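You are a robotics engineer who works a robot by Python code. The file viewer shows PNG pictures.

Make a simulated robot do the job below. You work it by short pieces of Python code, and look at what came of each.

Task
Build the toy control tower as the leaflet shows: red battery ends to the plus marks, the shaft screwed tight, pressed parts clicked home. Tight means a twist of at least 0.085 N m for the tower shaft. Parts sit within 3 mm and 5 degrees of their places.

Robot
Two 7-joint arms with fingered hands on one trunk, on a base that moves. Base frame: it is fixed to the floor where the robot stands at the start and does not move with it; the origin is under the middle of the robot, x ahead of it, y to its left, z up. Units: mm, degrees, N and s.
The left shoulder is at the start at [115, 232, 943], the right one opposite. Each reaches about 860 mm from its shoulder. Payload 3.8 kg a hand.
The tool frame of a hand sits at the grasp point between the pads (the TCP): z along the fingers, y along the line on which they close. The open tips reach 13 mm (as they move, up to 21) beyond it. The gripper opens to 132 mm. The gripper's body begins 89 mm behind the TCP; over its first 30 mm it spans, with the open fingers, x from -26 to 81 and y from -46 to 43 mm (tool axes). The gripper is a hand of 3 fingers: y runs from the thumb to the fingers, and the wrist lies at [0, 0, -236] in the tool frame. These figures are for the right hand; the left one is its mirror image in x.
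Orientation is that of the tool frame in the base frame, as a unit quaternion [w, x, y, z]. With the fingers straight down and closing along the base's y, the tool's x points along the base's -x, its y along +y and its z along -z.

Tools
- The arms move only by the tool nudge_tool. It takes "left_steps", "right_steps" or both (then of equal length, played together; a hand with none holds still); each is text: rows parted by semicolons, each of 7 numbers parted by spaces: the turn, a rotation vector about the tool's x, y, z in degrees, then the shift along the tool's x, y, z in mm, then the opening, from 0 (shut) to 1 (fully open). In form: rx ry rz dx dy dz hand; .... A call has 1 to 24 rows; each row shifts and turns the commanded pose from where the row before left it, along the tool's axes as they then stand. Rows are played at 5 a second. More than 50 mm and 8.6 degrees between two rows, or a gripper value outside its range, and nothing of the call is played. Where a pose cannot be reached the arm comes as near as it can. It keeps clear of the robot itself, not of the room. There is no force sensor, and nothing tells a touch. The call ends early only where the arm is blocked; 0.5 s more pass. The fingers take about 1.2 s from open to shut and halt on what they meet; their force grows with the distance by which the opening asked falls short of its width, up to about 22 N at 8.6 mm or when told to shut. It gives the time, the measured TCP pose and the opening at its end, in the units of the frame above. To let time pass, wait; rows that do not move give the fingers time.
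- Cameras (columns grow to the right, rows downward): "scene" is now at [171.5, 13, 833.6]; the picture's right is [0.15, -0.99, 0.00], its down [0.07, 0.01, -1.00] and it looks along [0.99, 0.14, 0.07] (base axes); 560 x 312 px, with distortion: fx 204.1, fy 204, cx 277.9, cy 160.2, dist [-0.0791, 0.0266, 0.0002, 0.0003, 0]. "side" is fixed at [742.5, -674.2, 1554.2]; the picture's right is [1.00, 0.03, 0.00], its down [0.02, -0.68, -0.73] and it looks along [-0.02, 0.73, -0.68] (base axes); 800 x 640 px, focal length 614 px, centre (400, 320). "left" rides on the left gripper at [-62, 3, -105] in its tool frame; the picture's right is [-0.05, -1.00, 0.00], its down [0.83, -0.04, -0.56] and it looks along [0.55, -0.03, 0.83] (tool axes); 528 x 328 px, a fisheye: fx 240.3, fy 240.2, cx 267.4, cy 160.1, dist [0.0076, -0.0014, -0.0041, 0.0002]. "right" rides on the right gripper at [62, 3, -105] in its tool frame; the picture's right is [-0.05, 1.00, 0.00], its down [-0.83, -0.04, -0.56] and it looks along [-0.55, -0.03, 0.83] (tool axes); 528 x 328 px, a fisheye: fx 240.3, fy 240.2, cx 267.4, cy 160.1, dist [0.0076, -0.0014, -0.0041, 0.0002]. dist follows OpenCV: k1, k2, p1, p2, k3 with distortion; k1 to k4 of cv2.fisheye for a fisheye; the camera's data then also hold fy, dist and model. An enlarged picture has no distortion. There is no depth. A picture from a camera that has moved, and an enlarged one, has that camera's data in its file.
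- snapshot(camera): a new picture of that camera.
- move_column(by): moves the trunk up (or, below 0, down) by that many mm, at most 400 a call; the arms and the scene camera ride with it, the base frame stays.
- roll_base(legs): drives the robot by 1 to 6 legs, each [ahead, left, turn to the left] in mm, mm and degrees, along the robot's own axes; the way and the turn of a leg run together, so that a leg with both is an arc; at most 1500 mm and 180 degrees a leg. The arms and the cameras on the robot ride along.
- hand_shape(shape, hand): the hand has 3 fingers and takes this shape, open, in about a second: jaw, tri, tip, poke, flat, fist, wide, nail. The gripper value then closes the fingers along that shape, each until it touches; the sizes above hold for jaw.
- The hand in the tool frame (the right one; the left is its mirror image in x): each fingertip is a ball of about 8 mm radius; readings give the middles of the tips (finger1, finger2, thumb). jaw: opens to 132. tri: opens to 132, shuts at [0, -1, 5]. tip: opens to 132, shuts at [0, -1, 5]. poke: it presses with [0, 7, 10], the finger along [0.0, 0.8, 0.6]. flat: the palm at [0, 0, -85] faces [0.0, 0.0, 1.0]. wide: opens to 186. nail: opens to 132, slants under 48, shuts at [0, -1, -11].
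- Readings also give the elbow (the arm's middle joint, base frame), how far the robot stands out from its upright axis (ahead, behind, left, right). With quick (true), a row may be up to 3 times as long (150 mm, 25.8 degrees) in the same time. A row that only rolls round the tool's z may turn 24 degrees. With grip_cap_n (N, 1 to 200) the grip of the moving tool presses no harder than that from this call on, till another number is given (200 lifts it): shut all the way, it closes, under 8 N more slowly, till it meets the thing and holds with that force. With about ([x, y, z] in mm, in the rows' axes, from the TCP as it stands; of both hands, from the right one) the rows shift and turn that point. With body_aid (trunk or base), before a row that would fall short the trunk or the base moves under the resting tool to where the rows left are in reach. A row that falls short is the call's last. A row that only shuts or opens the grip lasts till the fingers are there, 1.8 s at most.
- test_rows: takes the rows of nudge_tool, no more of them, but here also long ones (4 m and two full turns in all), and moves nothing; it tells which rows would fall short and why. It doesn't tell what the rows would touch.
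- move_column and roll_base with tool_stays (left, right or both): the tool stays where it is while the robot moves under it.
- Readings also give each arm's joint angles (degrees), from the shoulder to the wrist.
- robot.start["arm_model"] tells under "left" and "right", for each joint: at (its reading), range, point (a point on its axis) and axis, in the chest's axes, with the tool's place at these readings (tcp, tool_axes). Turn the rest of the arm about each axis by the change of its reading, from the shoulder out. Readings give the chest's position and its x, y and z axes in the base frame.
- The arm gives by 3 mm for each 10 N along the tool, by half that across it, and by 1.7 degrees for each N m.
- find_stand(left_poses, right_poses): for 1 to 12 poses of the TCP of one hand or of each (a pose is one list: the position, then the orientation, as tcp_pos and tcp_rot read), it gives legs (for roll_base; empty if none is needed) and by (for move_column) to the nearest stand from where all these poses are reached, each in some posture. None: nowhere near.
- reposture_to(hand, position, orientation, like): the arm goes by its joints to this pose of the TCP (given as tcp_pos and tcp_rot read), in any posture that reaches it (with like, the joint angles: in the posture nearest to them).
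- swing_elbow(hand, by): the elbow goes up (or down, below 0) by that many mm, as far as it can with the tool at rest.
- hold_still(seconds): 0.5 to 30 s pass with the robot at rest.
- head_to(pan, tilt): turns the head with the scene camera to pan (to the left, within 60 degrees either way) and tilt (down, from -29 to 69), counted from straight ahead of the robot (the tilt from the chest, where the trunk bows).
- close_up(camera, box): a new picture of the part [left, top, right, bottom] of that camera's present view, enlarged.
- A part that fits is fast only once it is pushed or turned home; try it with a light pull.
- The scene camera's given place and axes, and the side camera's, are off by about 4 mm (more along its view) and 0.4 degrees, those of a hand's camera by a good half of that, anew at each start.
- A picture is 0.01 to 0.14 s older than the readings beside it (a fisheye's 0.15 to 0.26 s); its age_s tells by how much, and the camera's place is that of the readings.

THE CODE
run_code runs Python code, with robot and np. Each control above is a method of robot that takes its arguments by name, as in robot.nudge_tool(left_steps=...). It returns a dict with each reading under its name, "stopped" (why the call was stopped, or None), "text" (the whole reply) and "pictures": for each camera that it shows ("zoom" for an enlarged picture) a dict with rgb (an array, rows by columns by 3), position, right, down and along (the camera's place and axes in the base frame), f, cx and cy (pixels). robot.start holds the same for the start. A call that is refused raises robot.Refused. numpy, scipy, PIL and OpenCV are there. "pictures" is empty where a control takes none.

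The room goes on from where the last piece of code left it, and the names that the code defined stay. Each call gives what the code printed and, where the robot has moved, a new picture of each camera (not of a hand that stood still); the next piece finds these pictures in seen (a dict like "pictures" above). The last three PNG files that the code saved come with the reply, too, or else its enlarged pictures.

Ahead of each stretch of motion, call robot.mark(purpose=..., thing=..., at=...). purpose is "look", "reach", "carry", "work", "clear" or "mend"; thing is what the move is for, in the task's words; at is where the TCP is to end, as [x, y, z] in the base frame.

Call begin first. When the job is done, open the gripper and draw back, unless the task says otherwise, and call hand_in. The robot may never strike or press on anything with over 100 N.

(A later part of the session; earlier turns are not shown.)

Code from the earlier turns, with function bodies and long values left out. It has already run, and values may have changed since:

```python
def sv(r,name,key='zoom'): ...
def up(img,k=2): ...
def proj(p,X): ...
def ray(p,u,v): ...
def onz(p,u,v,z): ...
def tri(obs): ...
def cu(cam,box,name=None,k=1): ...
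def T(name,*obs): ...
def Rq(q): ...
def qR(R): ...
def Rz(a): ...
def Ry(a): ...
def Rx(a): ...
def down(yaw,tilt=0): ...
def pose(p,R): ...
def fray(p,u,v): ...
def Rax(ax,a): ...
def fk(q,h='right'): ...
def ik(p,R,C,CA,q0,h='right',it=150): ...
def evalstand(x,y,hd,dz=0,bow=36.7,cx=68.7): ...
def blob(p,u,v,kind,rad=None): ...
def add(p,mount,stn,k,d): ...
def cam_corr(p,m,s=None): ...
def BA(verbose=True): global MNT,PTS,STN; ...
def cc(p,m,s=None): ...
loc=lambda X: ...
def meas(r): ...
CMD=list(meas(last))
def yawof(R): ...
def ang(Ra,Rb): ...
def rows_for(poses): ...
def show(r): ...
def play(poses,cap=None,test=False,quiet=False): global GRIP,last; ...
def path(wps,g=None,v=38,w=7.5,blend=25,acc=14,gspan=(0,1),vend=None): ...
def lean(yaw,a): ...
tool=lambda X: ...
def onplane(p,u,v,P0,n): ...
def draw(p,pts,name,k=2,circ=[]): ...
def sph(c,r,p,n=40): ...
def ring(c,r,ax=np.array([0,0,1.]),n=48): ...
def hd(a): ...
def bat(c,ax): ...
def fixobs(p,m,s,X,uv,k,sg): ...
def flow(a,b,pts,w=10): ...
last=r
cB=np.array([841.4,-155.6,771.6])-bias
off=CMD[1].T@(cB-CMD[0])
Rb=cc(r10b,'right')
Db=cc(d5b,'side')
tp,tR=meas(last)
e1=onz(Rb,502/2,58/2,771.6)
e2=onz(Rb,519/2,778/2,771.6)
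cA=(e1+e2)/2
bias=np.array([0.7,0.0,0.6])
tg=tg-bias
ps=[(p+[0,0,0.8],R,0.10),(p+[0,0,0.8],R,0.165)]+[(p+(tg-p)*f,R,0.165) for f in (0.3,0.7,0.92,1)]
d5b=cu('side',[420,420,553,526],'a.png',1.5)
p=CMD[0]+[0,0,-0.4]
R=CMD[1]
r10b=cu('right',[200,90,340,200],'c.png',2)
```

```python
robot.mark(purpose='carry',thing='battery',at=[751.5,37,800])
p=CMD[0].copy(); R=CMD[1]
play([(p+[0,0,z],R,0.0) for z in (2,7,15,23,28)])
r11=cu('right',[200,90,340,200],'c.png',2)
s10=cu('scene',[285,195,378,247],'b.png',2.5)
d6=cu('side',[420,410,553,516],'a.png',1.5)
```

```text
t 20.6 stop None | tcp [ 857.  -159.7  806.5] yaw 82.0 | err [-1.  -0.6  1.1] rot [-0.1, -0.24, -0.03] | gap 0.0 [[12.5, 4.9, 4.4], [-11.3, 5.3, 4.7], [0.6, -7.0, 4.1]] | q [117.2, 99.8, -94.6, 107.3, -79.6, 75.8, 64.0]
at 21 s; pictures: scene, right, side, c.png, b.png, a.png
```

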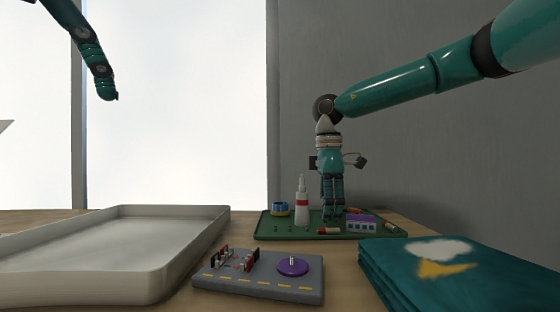

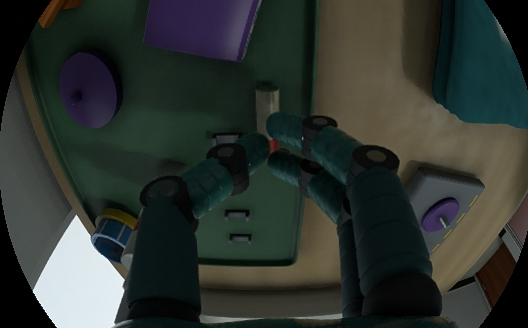

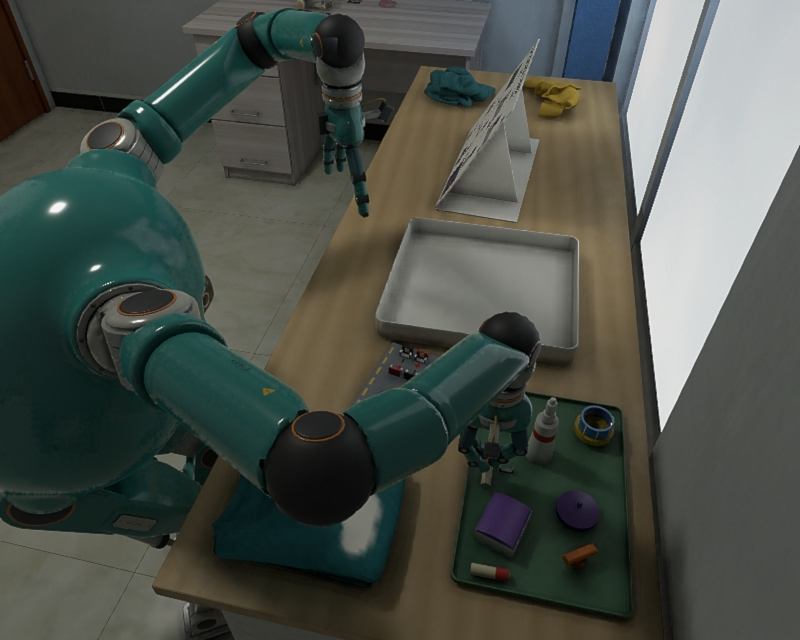

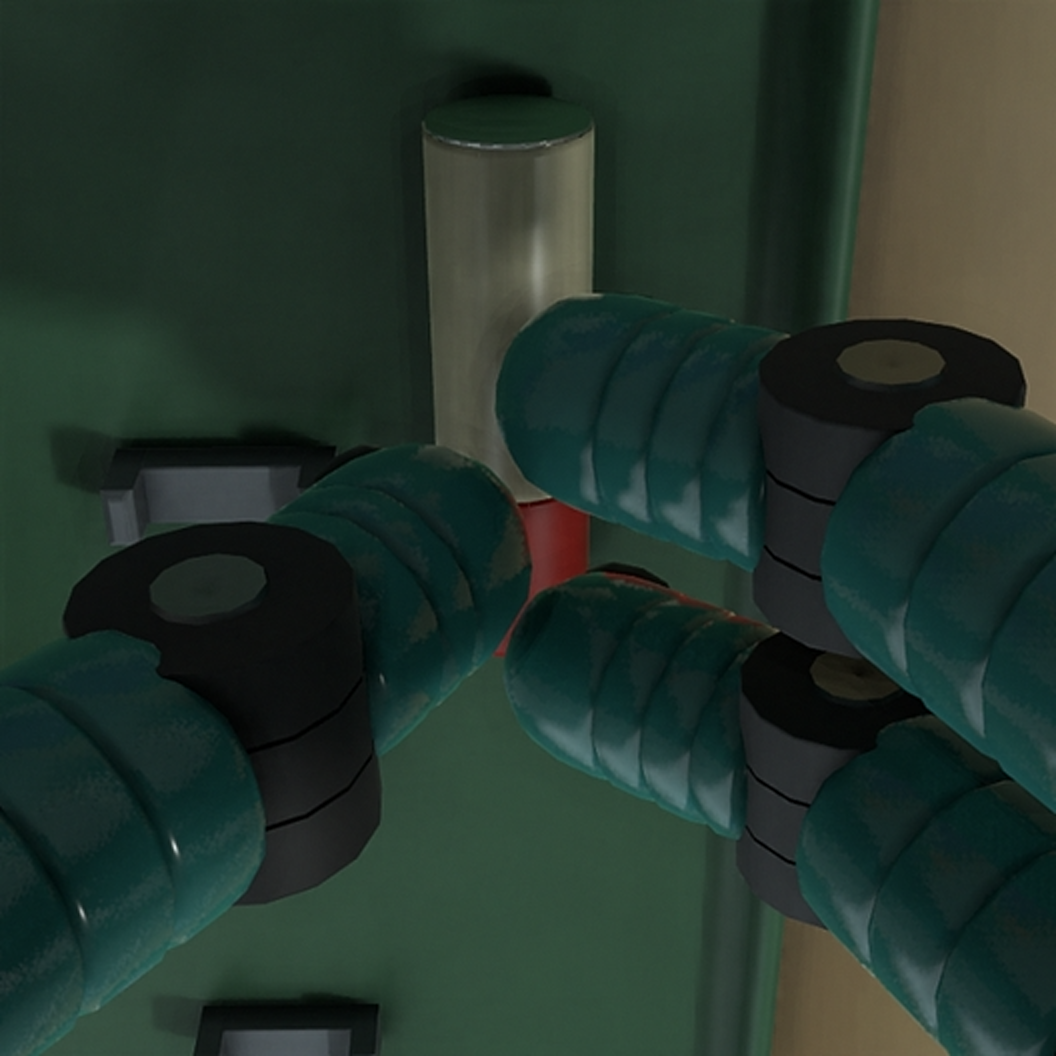

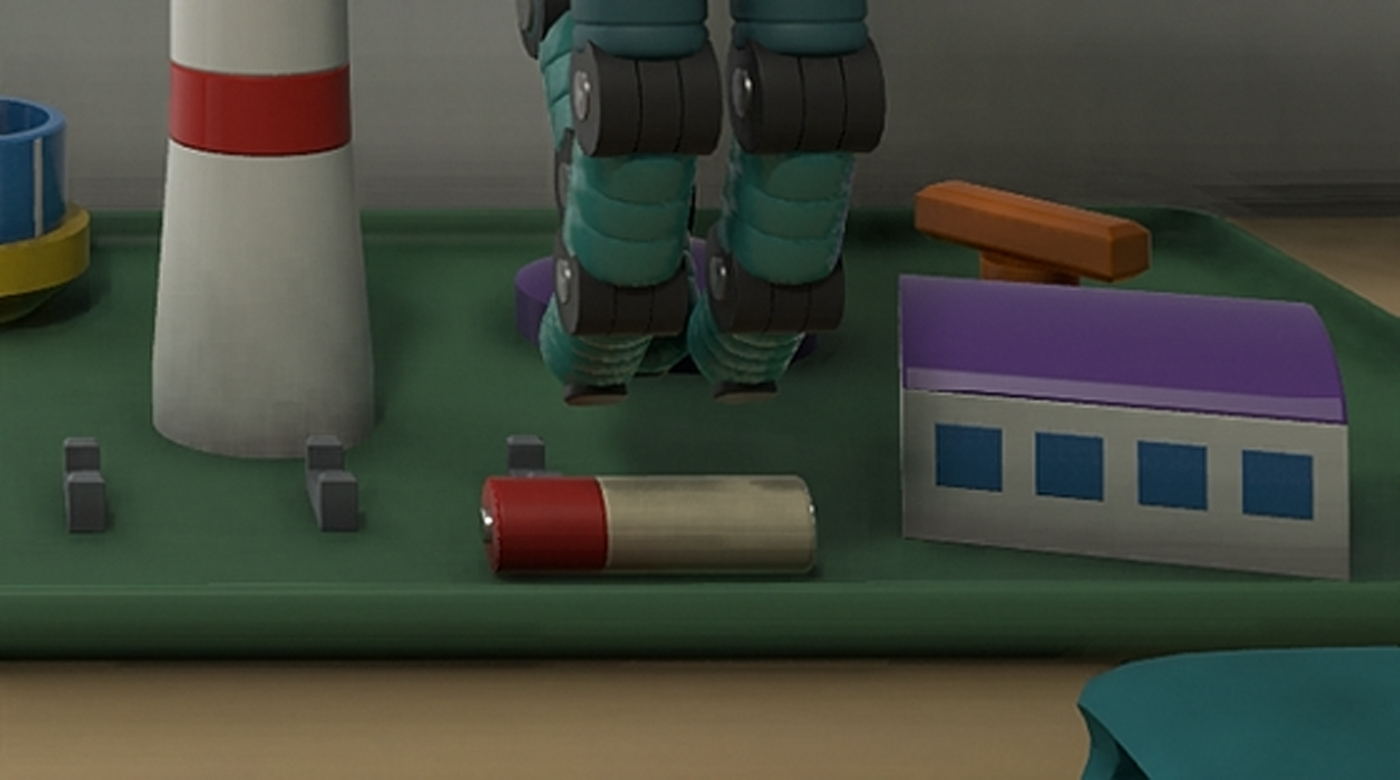

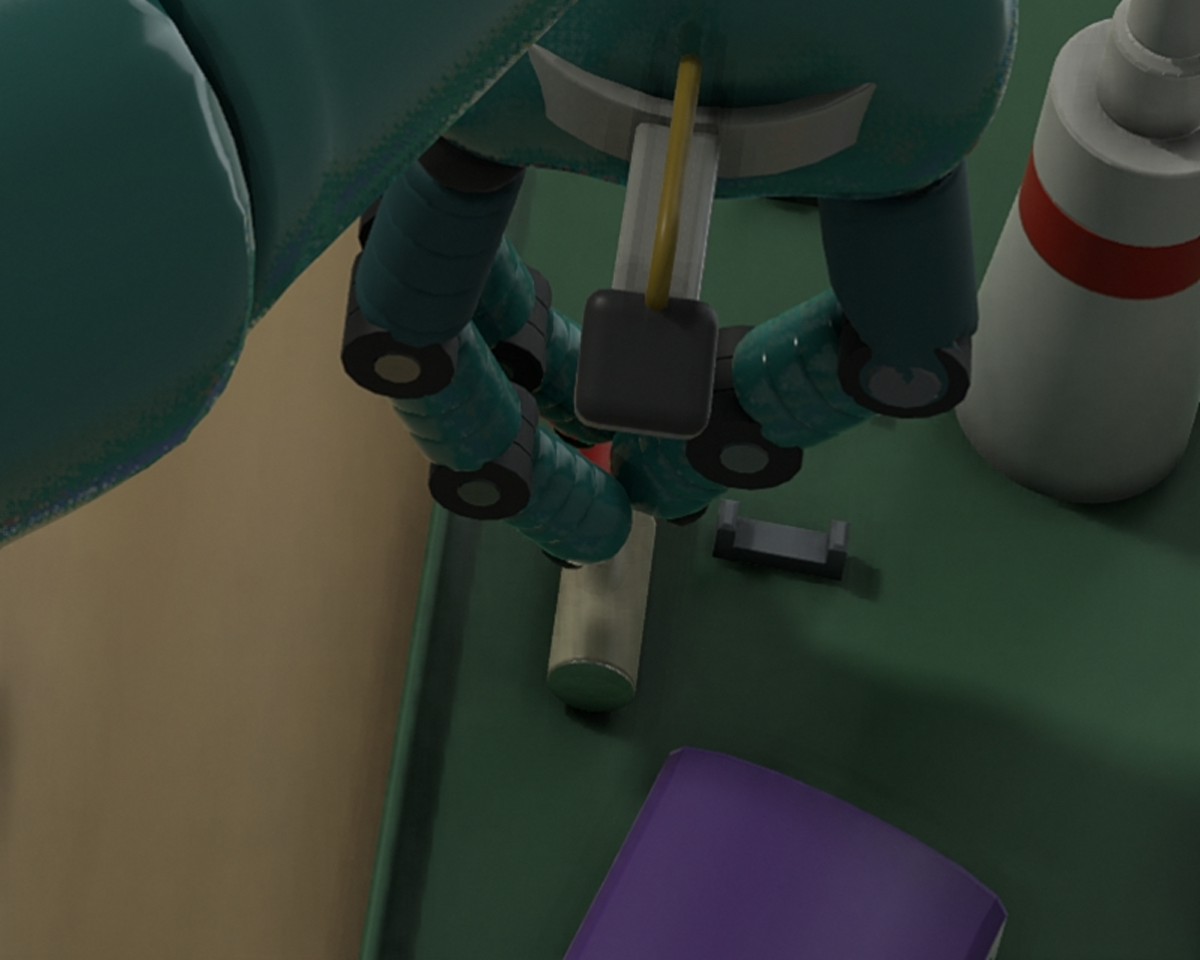

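```python
robot.mark(purpose='mend',thing='battery',at=[859,-158,770])
r=robot.hand_shape(shape='nail',hand='right'); show(r); GRIP=1.0
p=CMD[0].copy(); R=CMD[1]
play([(p,R,0.19)],cap=5)
r11=cu('right',[130,70,410,250],'c.png',2)
s10=cu('scene',[285,185,378,237],'b.png',2.5)
d6=cu('side',[420,410,553,516],'a.png',1.5)
```

```text
t 21.5 stop None | tcp [ 857.  -159.5  806.3] yaw 82.0 | err [-1.  -0.4  0.9] rot [-0.1, -0.24, -0.03] | gap 131.8 [[11.5, 71.7, 6.1], [-12.1, 69.7, 7.4], [-0.1, -69.6, 6.1]] | q [117.2, 99.7, -94.6, 107.3, -79.6, 75.8, 64.0]
t 24.2 stop None | tcp [ 857.  -159.5  806.3] yaw 82.0 | err [-1.  -0.4  0.9] rot [-0.1, -0.24, -0.03] | gap 24.8 [[11.8, 20.2, -11.4], [-12.0, 19.8, -11.5], [0.6, -20.7, -12.9]] | q [117.2, 99.7, -94.6, 107.3, -79.6, 75.8, 64.0]
at 24 s; pictures: scene, right, side, c.png, b.png, a.png
```

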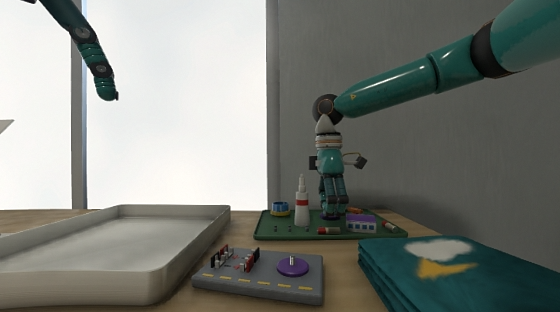

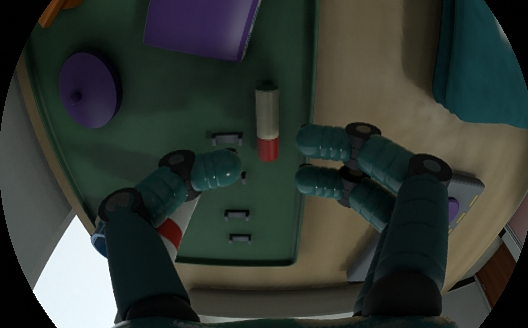

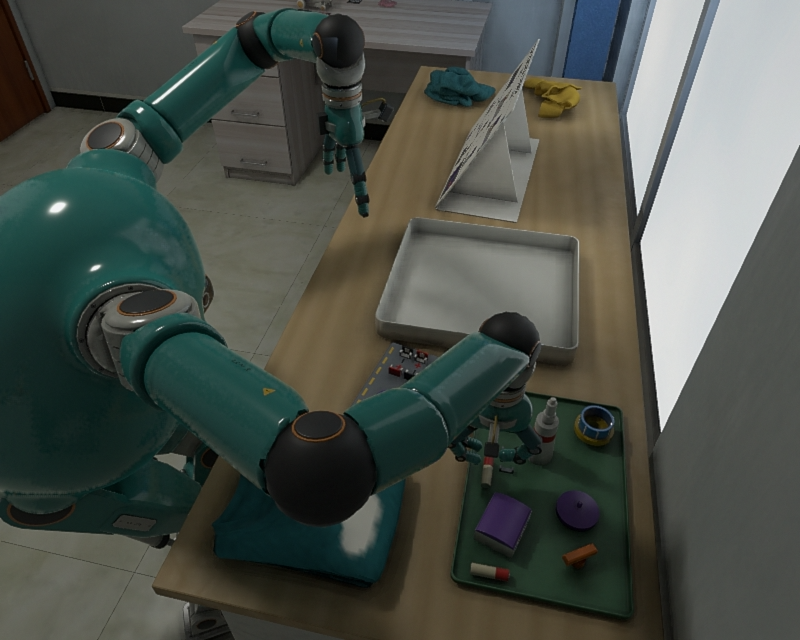

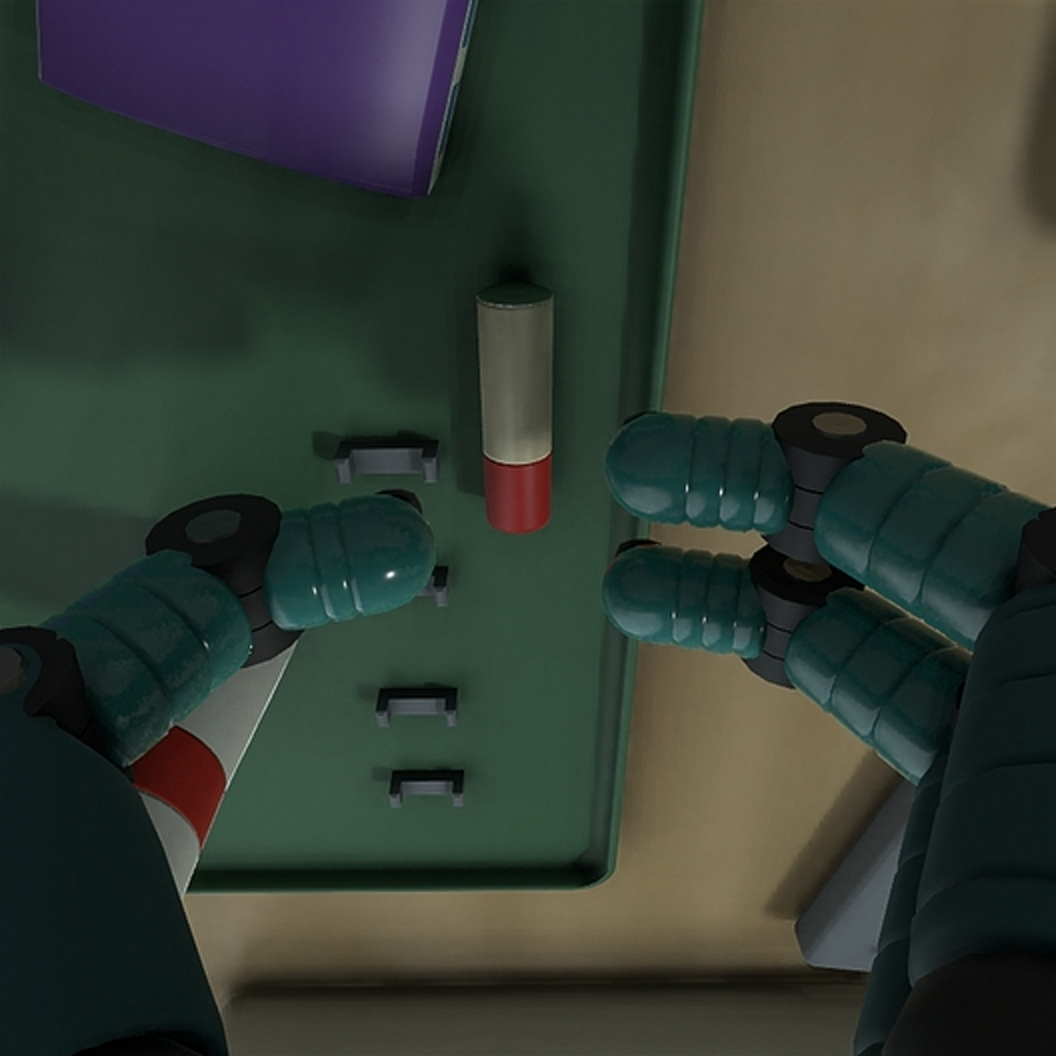

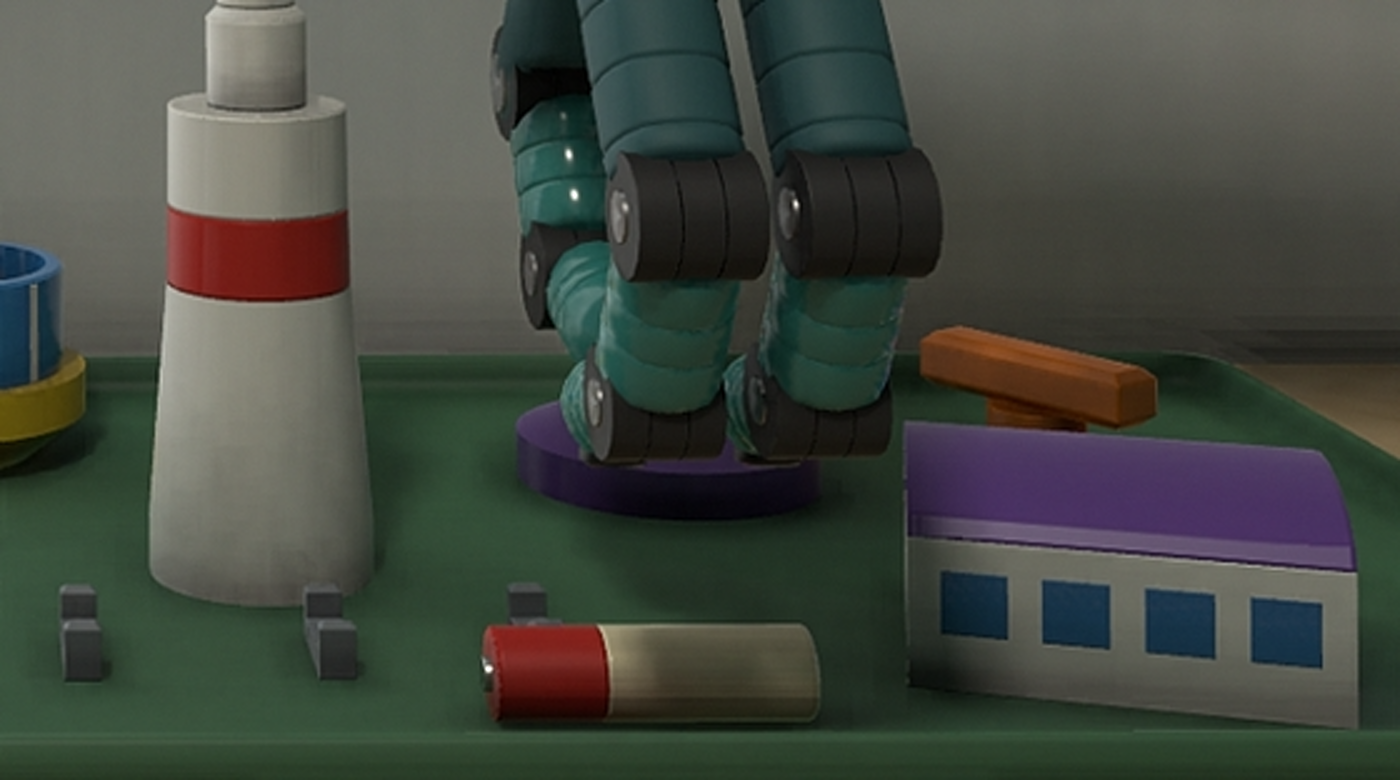

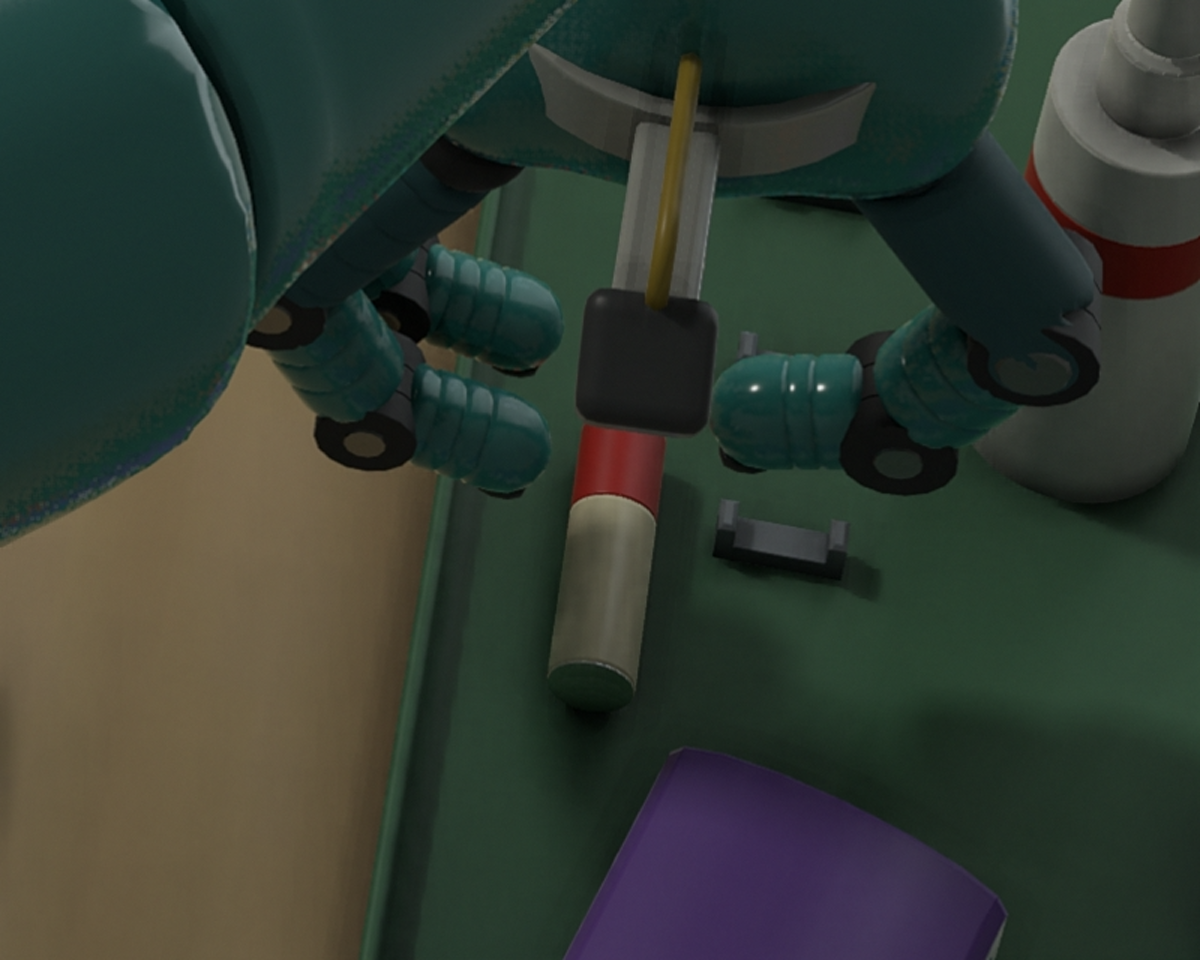

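```python
R11=cc(r11,'right');D6=cc(d6,'side');S10=cc(s10,'scene')
tp=CMD[0]+[0.0,-0.5,0.9]; tR=CMD[1]
print('cam in tool',tR.T@(r11['position']-tp))
print('f1 DIP',tool(T('',(R11,839/2,424/2),(D6,365/1.5,444/1.5),(S10,757/2.5,401/2.5))))
print('th DIP',tool(T('',(R11,213/2,525/2),(D6,897/1.5,463/1.5))))
print('f1 DIP plane',tool(onplane(R11,839/2,424/2,tp+tR[:,0]*21.5,tR[:,0])),tool(onplane(D6,365/1.5,444/1.5,tp+tR[:,0]*21.5,tR[:,0])))
print('th DIP plane',tool(onplane(R11,213/2,525/2,tp+tR[:,0]*10,tR[:,0])),tool(onplane(D6,897/1.5,463/1.5,tp+tR[:,0]*10,tR[:,0])))
print('f2 DIP plane',tool(onplane(S10,596/2.5,401/2.5,tp-tR[:,0]*21.5,tR[:,0])))
print('th PIP',tool(onplane(D6,1034/1.5,372/1.5,tp+tR[:,0]*11,tR[:,0])))
a_=cu('right',[195,125,345,205],'a.png',2)
b_=cu('left',[455,50,528,123],'b.png',2)
```

```text
cam in tool [  62.5    3.3 -105.6]
 [ 816.9 -166.5  820.4] [6.4 3.9 9.9]
f1 DIP [ 12.6  39.7 -14.1]
 [ 897.  -177.9  828.7] [0.1 0.1]
th DIP [ 12.7 -41.2 -22.4]
f1 DIP plane [ 21.5  39.9 -19.7] [ 21.5  40.  -20.2]
th DIP plane [ 10.  -43.4 -17.9] [ 10.  -41.6 -18.9]
f2 DIP plane [-21.5  45.7 -20.4]
th PIP [ 11.  -58.2 -48.4]
at 24 s; pictures: a.png, b.png
```

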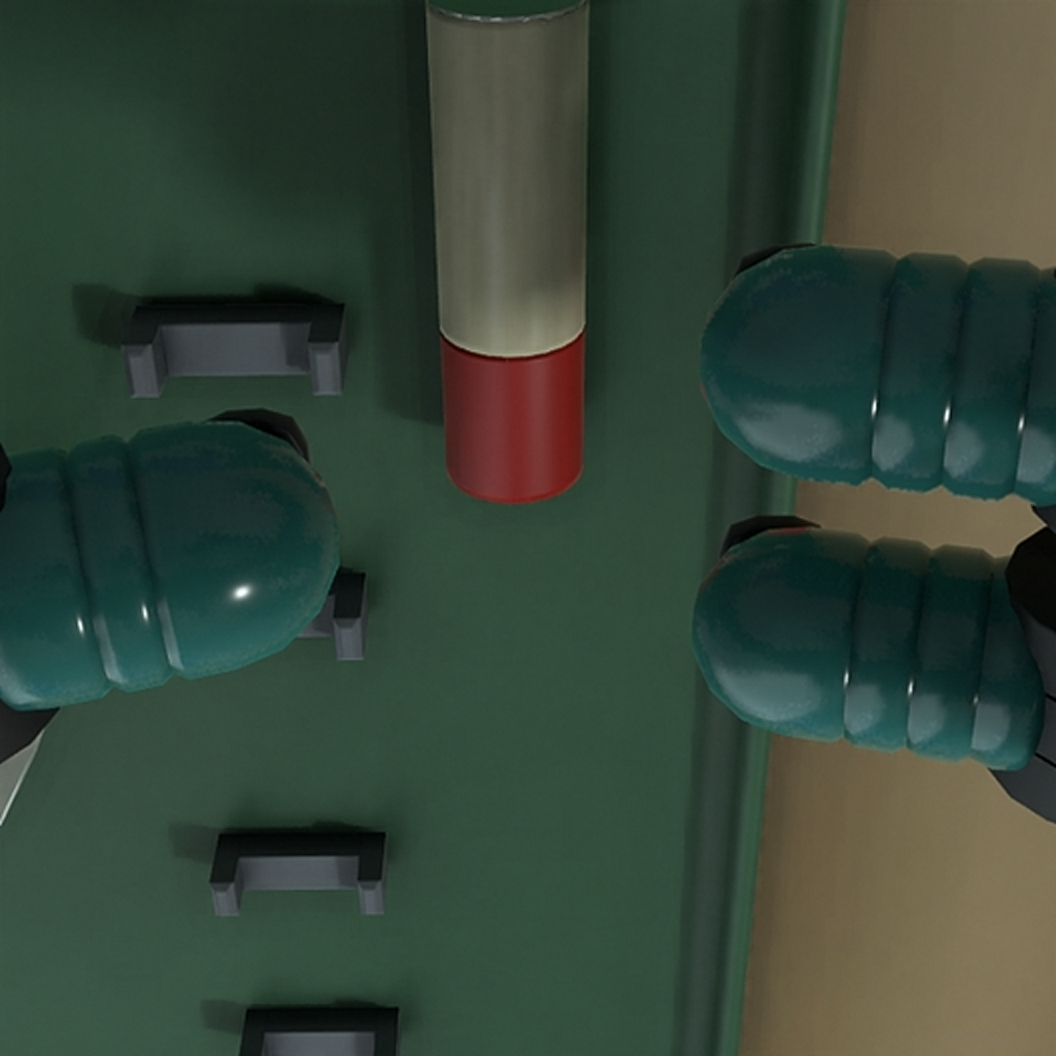

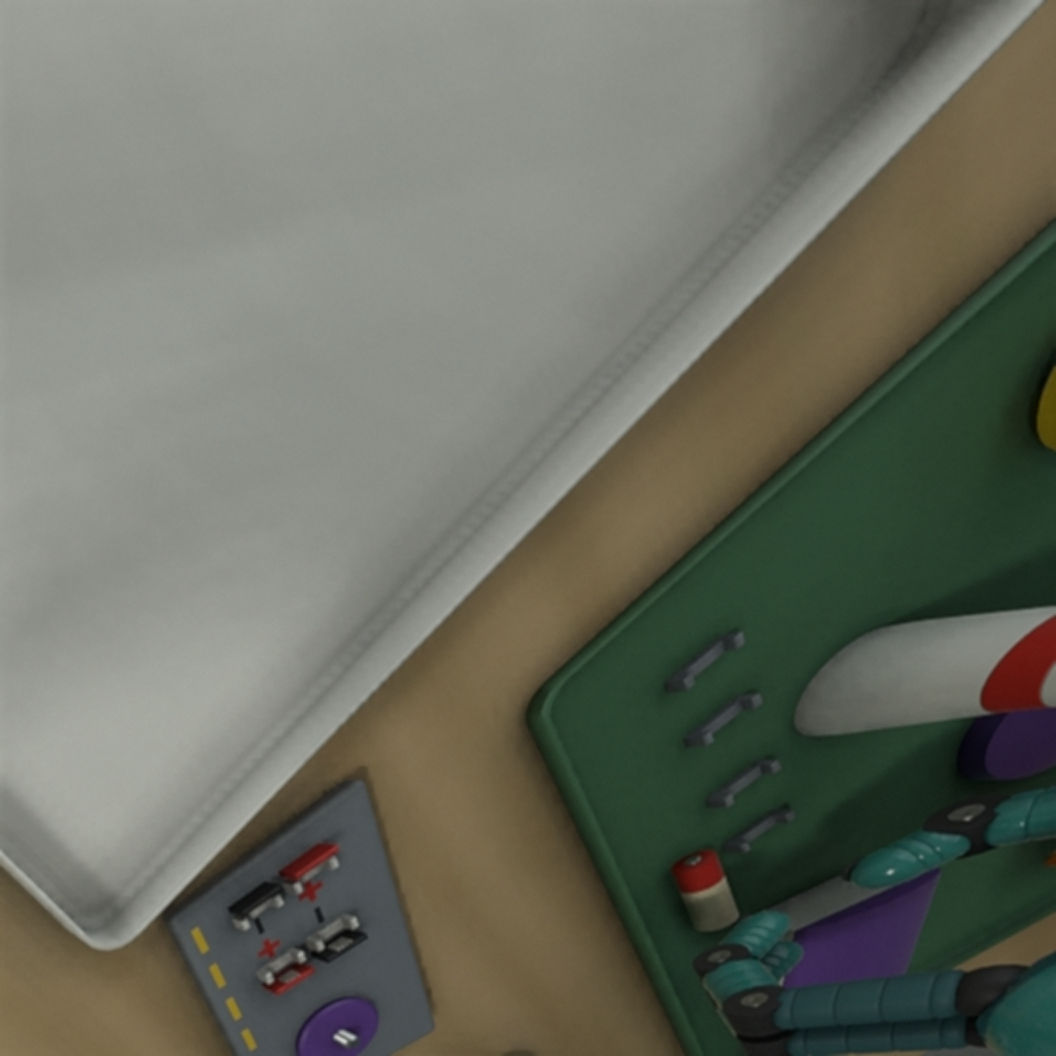

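```python
e1=onz(R11,515/2,295/2,771.8); e2=onz(R11,518/2,517/2,771.8); e3=onz(D6,591/1.5,685/1.5,771.8); print(e1,e2,e3,np.degrees(np.arctan2(*(e2-e1)[1::-1])))
T('Ap',(S10,486/2.5,672/2.5),(D6,620/1.5,440/1.5))
bias=np.array([0.0,-0.5,0.9])
cA=e3+hd(80)*24.8; print(cA,'rest',(onz(D6,716/1.5,558/1.5,765)-cA)@hd(80))
R=lean(80,-2); tg=cA-hd(80)*3.5+hd(-10)*1.5; tg[2]=762.4; tg-=bias
robot.mark(purpose='reach',thing='battery',at=list(tg+bias))
ps=path([(tg+[0,0,20],R),(tg,R)],g=0.16,v=14,acc=6,blend=8,vend=2.5,gspan=(0,0.4))
play(ps)
r11=cu('right',[190,100,350,220],'c.png',2)
s10=cu('scene',[285,200,378,252],'b.png',2.5)
d6=cu('side',[420,420,553,526],'a.png',1.5)
```

```text
[ 855.1 -183.1  771.8] [ 864.  -135.   771.8] [ 855.1 -182.5  771.8] 79.55042389904703
Ap [ 863.8 -134.5  771.7] [1.1 1.1]
[ 859.4 -158.1  771.8] rest 7.6764920343376986
t 26.0 stop None | tcp [ 860.8 -161.7  764.9] yaw 80.0 | err [ 0.6 -0.4  3.4] rot [-0.1, -0.12, 0.02] | gap 21.6 [[12.4, 17.8, -11.1], [-12.3, 17.7, -11.1], [0.1, -19.6, -11.8]] | q [113.2, 96.7, -97.8, 104.0, -79.3, 70.0, 63.7]
at 26 s; pictures: scene, right, side, c.png, b.png, a.png
```

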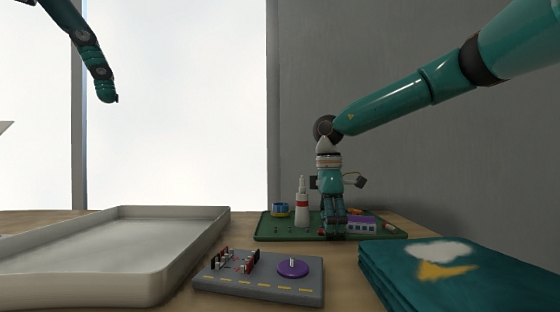

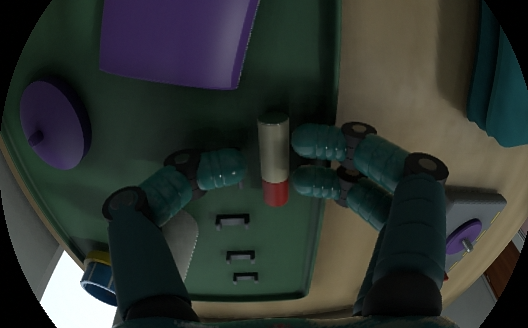

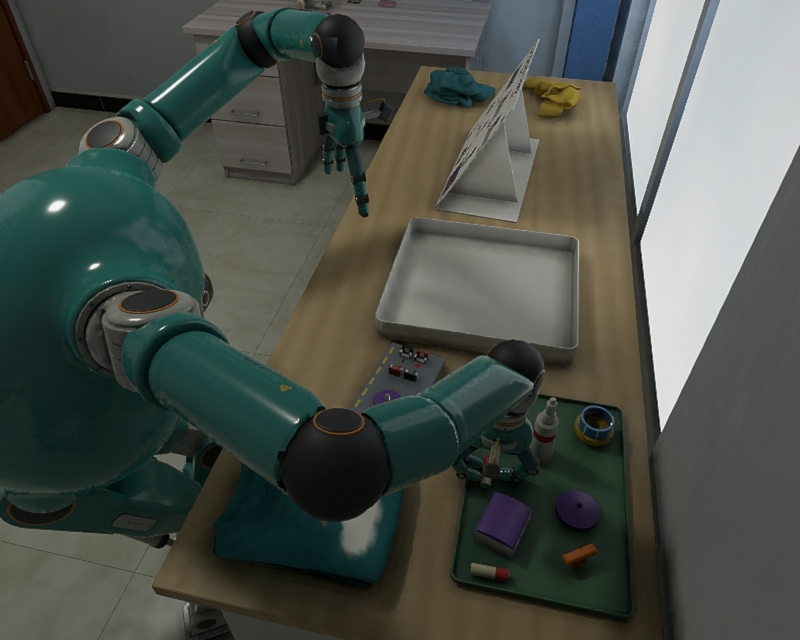

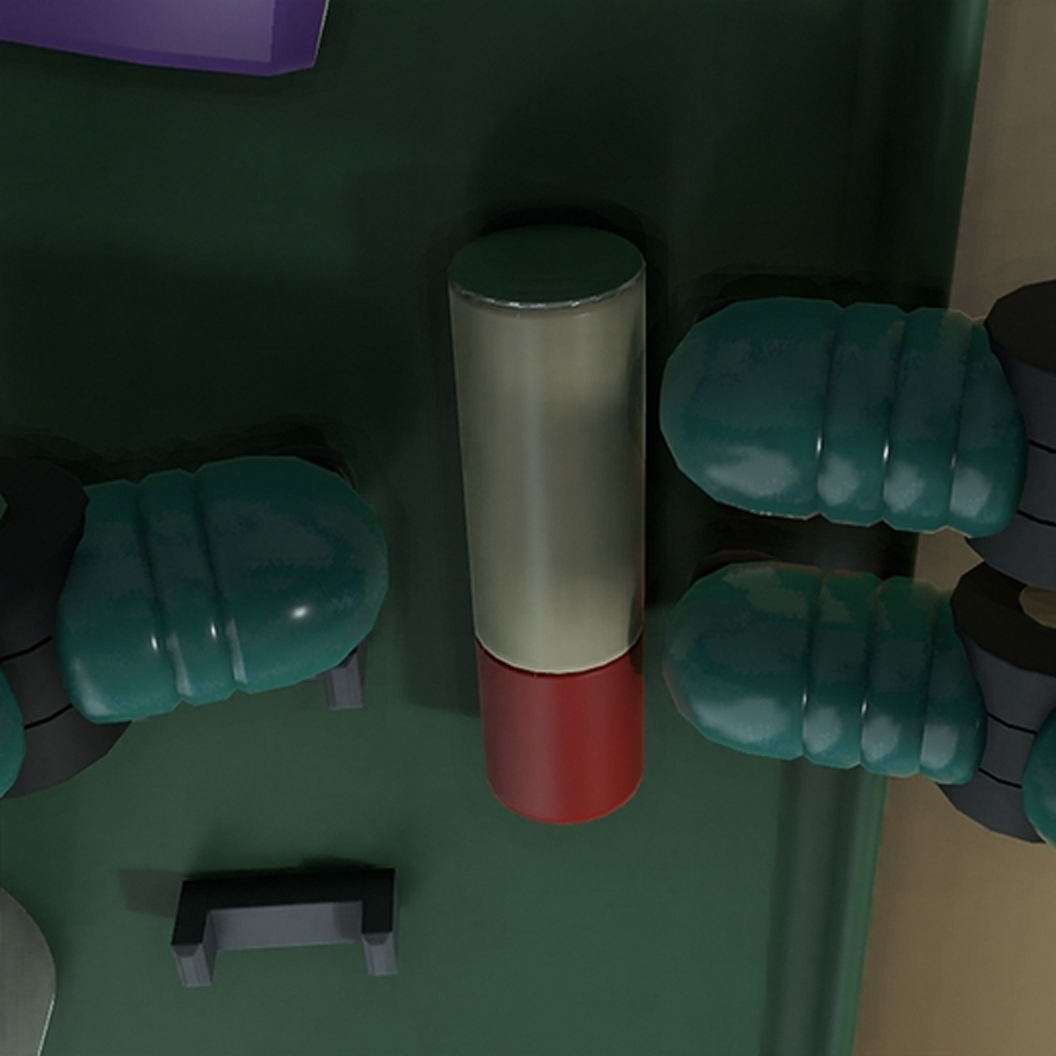

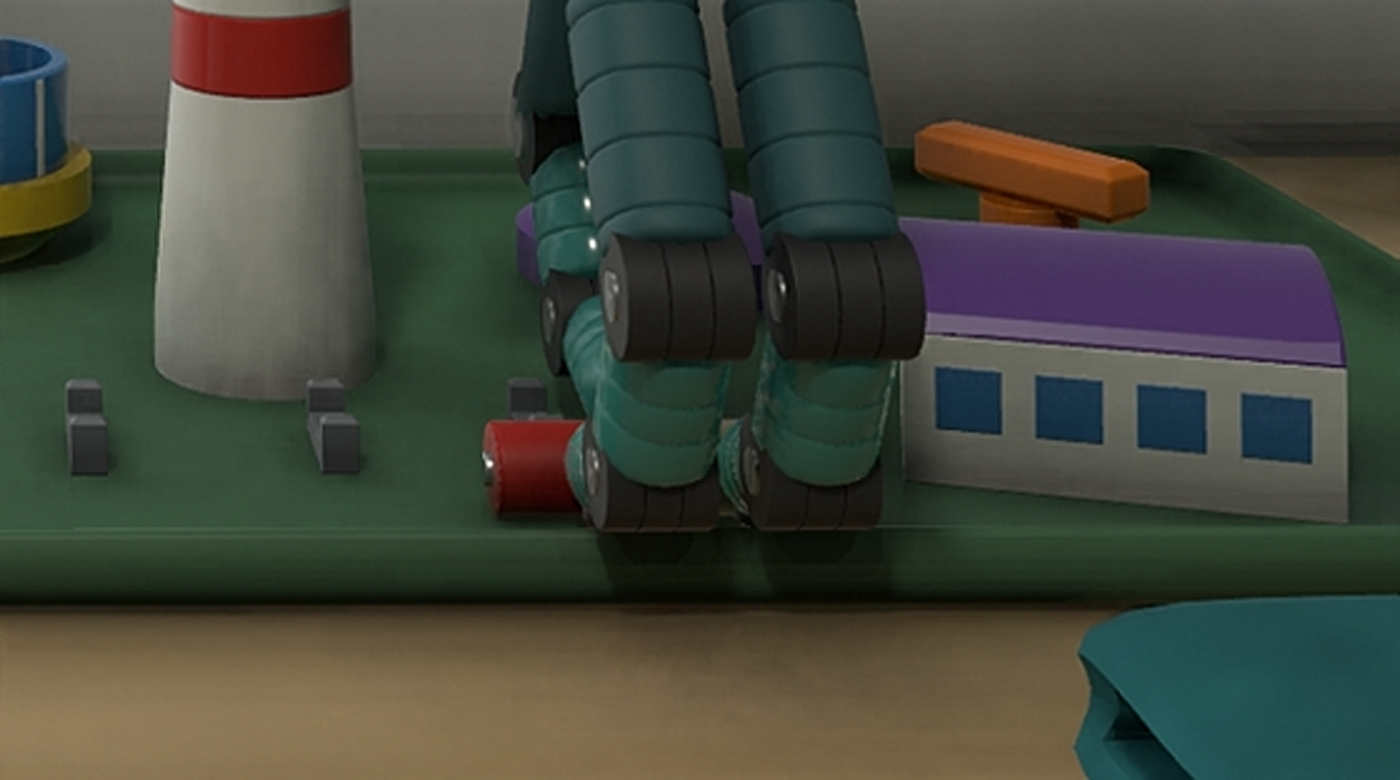

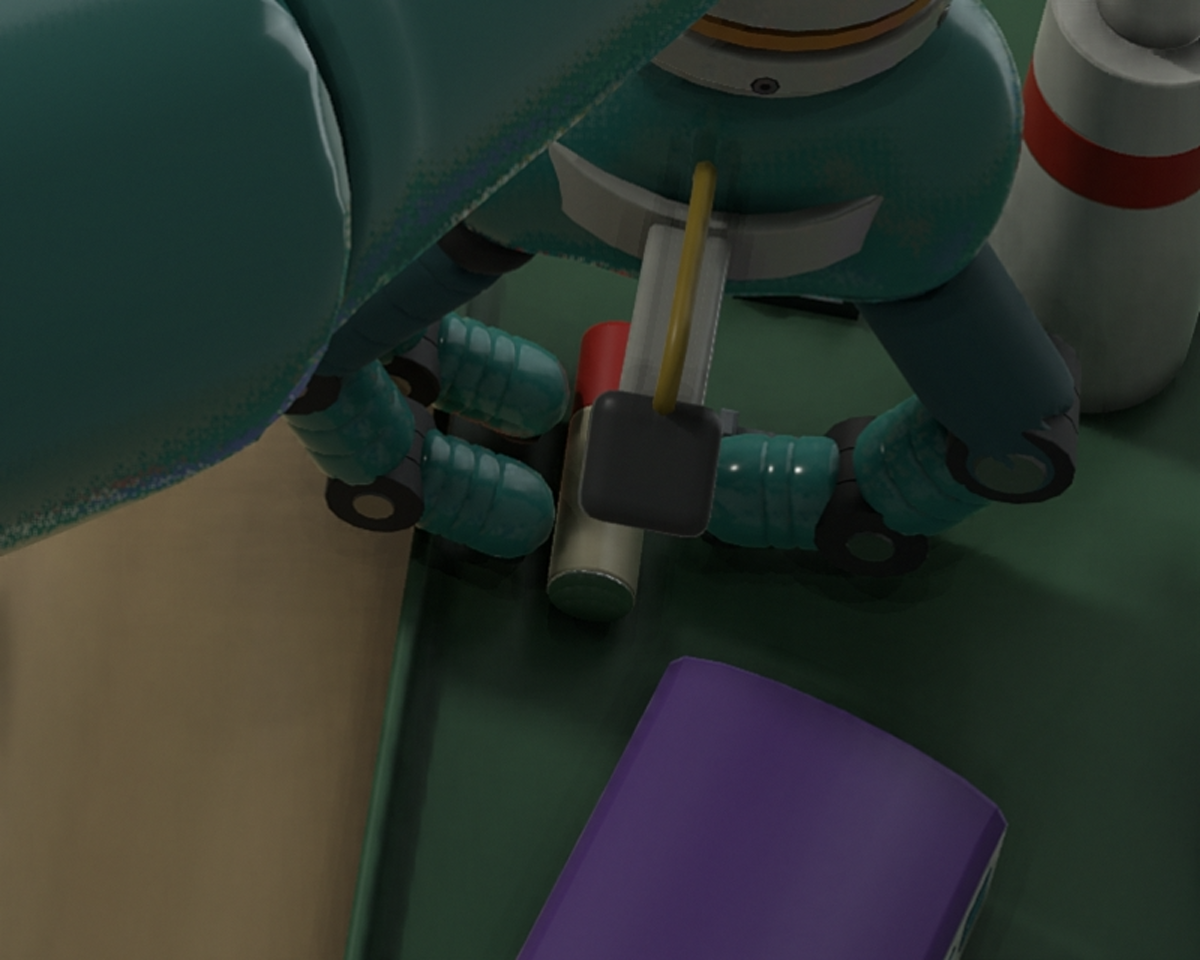

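```python
p=CMD[0]+[0,0,0.7]; R=CMD[1]
play([(p,R,0.0),(p,R,0.0),(p,R,0.0)],cap=5)
r11=cu('right',[190,100,350,220],'c.png',2)
s10=cu('scene',[285,200,378,252],'b.png',2.5)
```

```text
t 27.5 stop None | tcp [ 861.9 -161.8  764.1] yaw 80.0 | err [ 1.7 -0.5  1.9] rot [-0.12, -0.28, 0.02] | gap 8.8 [[11.8, 11.3, -11.5], [-12.3, 12.2, -10.7], [0.9, -14.1, -12.5]] | q [113.2, 96.7, -97.8, 104.0, -79.5, 70.0, 63.9]
at 28 s; pictures: scene, right, side, c.png, b.png
```

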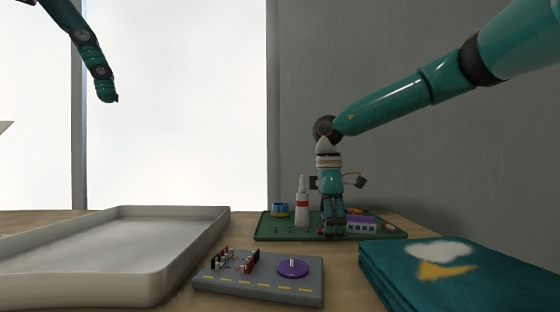

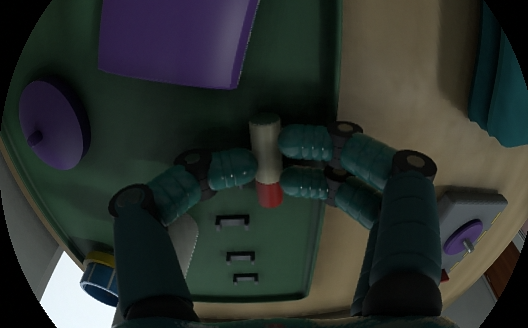

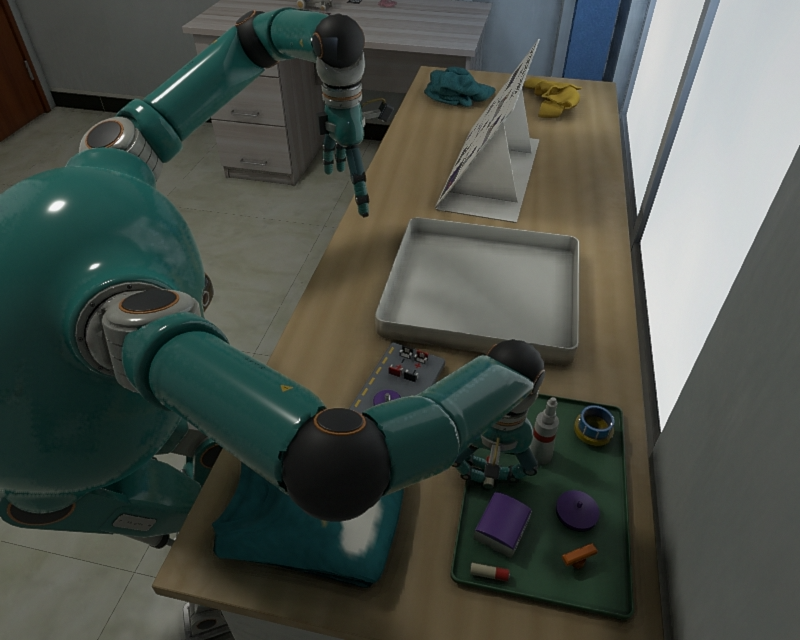

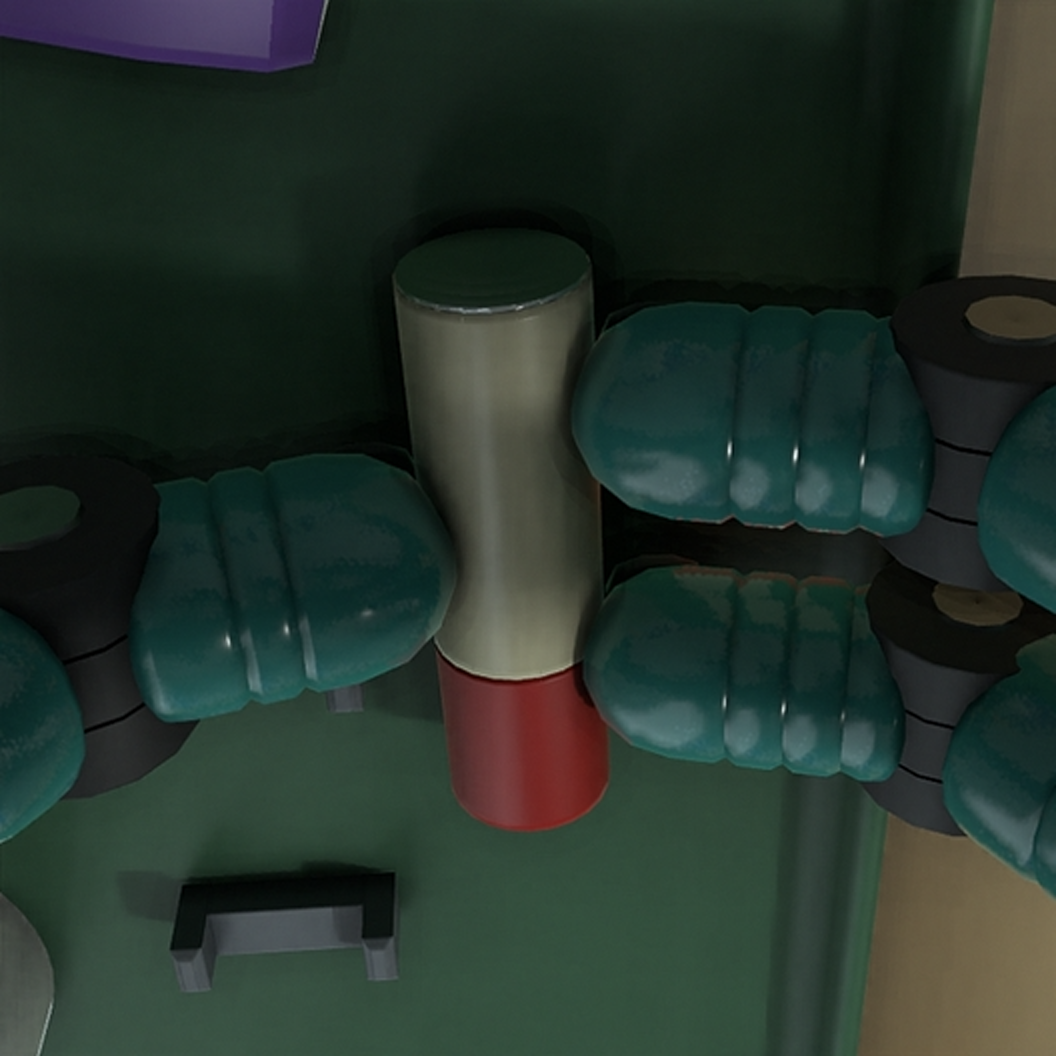

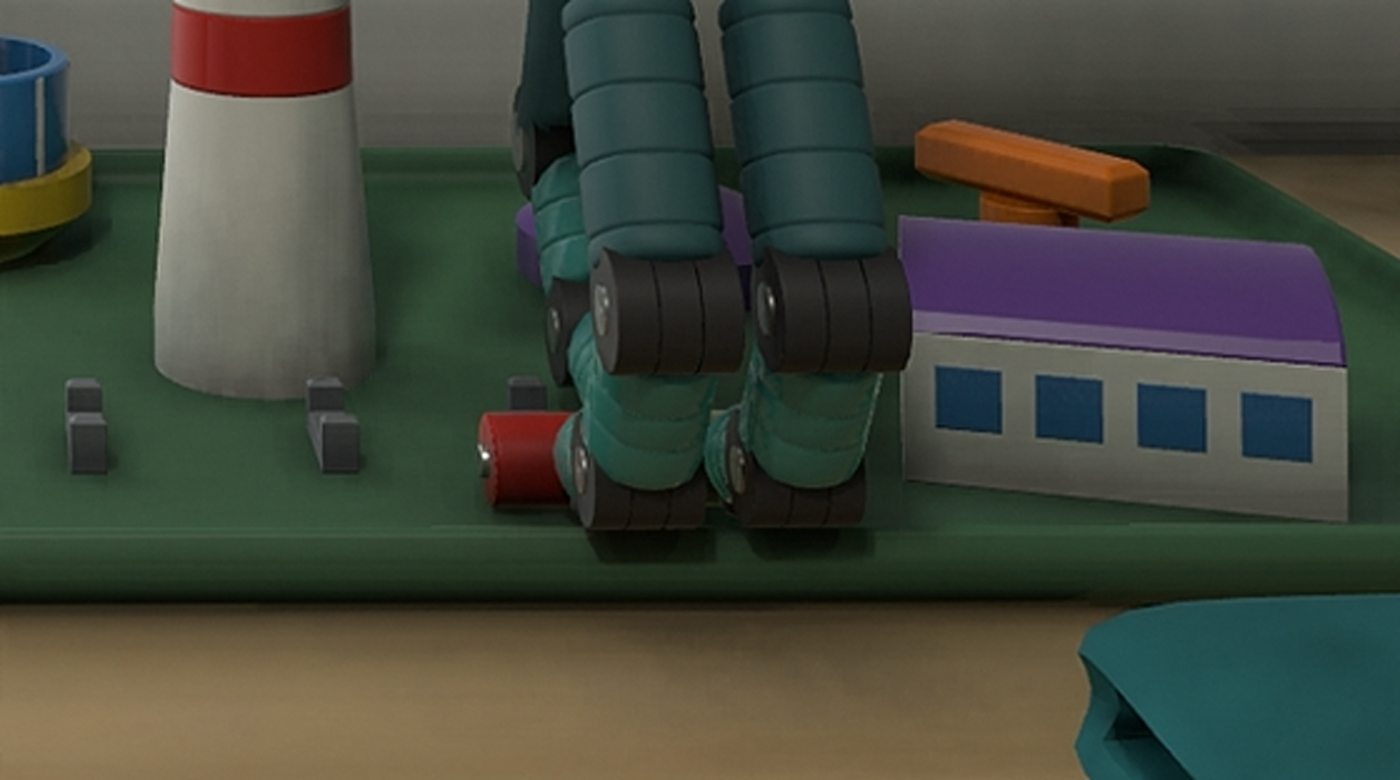

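```python
robot.mark(purpose='carry',thing='battery',at=[751.5,37,785])
p=CMD[0].copy(); R=CMD[1]
play([(p+[0,0,z],R,0.0) for z in (6,14,22)])
r11=cu('right',[190,100,350,220],'c.png',2)
s10=cu('scene',[285,200,378,252],'b.png',2.5)
```

```text
t 28.5 stop None | tcp [ 858.  -162.1  785.7] yaw 80.0 | err [-2.2 -0.8  1.5] rot [-0.12, -0.28, 0.02] | gap 8.5 [[11.5, 10.9, -9.7], [-12.6, 10.7, -10.6], [0.9, -14.1, -12.5]] | q [114.8, 98.0, -96.1, 104.8, -78.5, 73.2, 63.9]
at 29 s; pictures: scene, right, side, c.png, b.png
```

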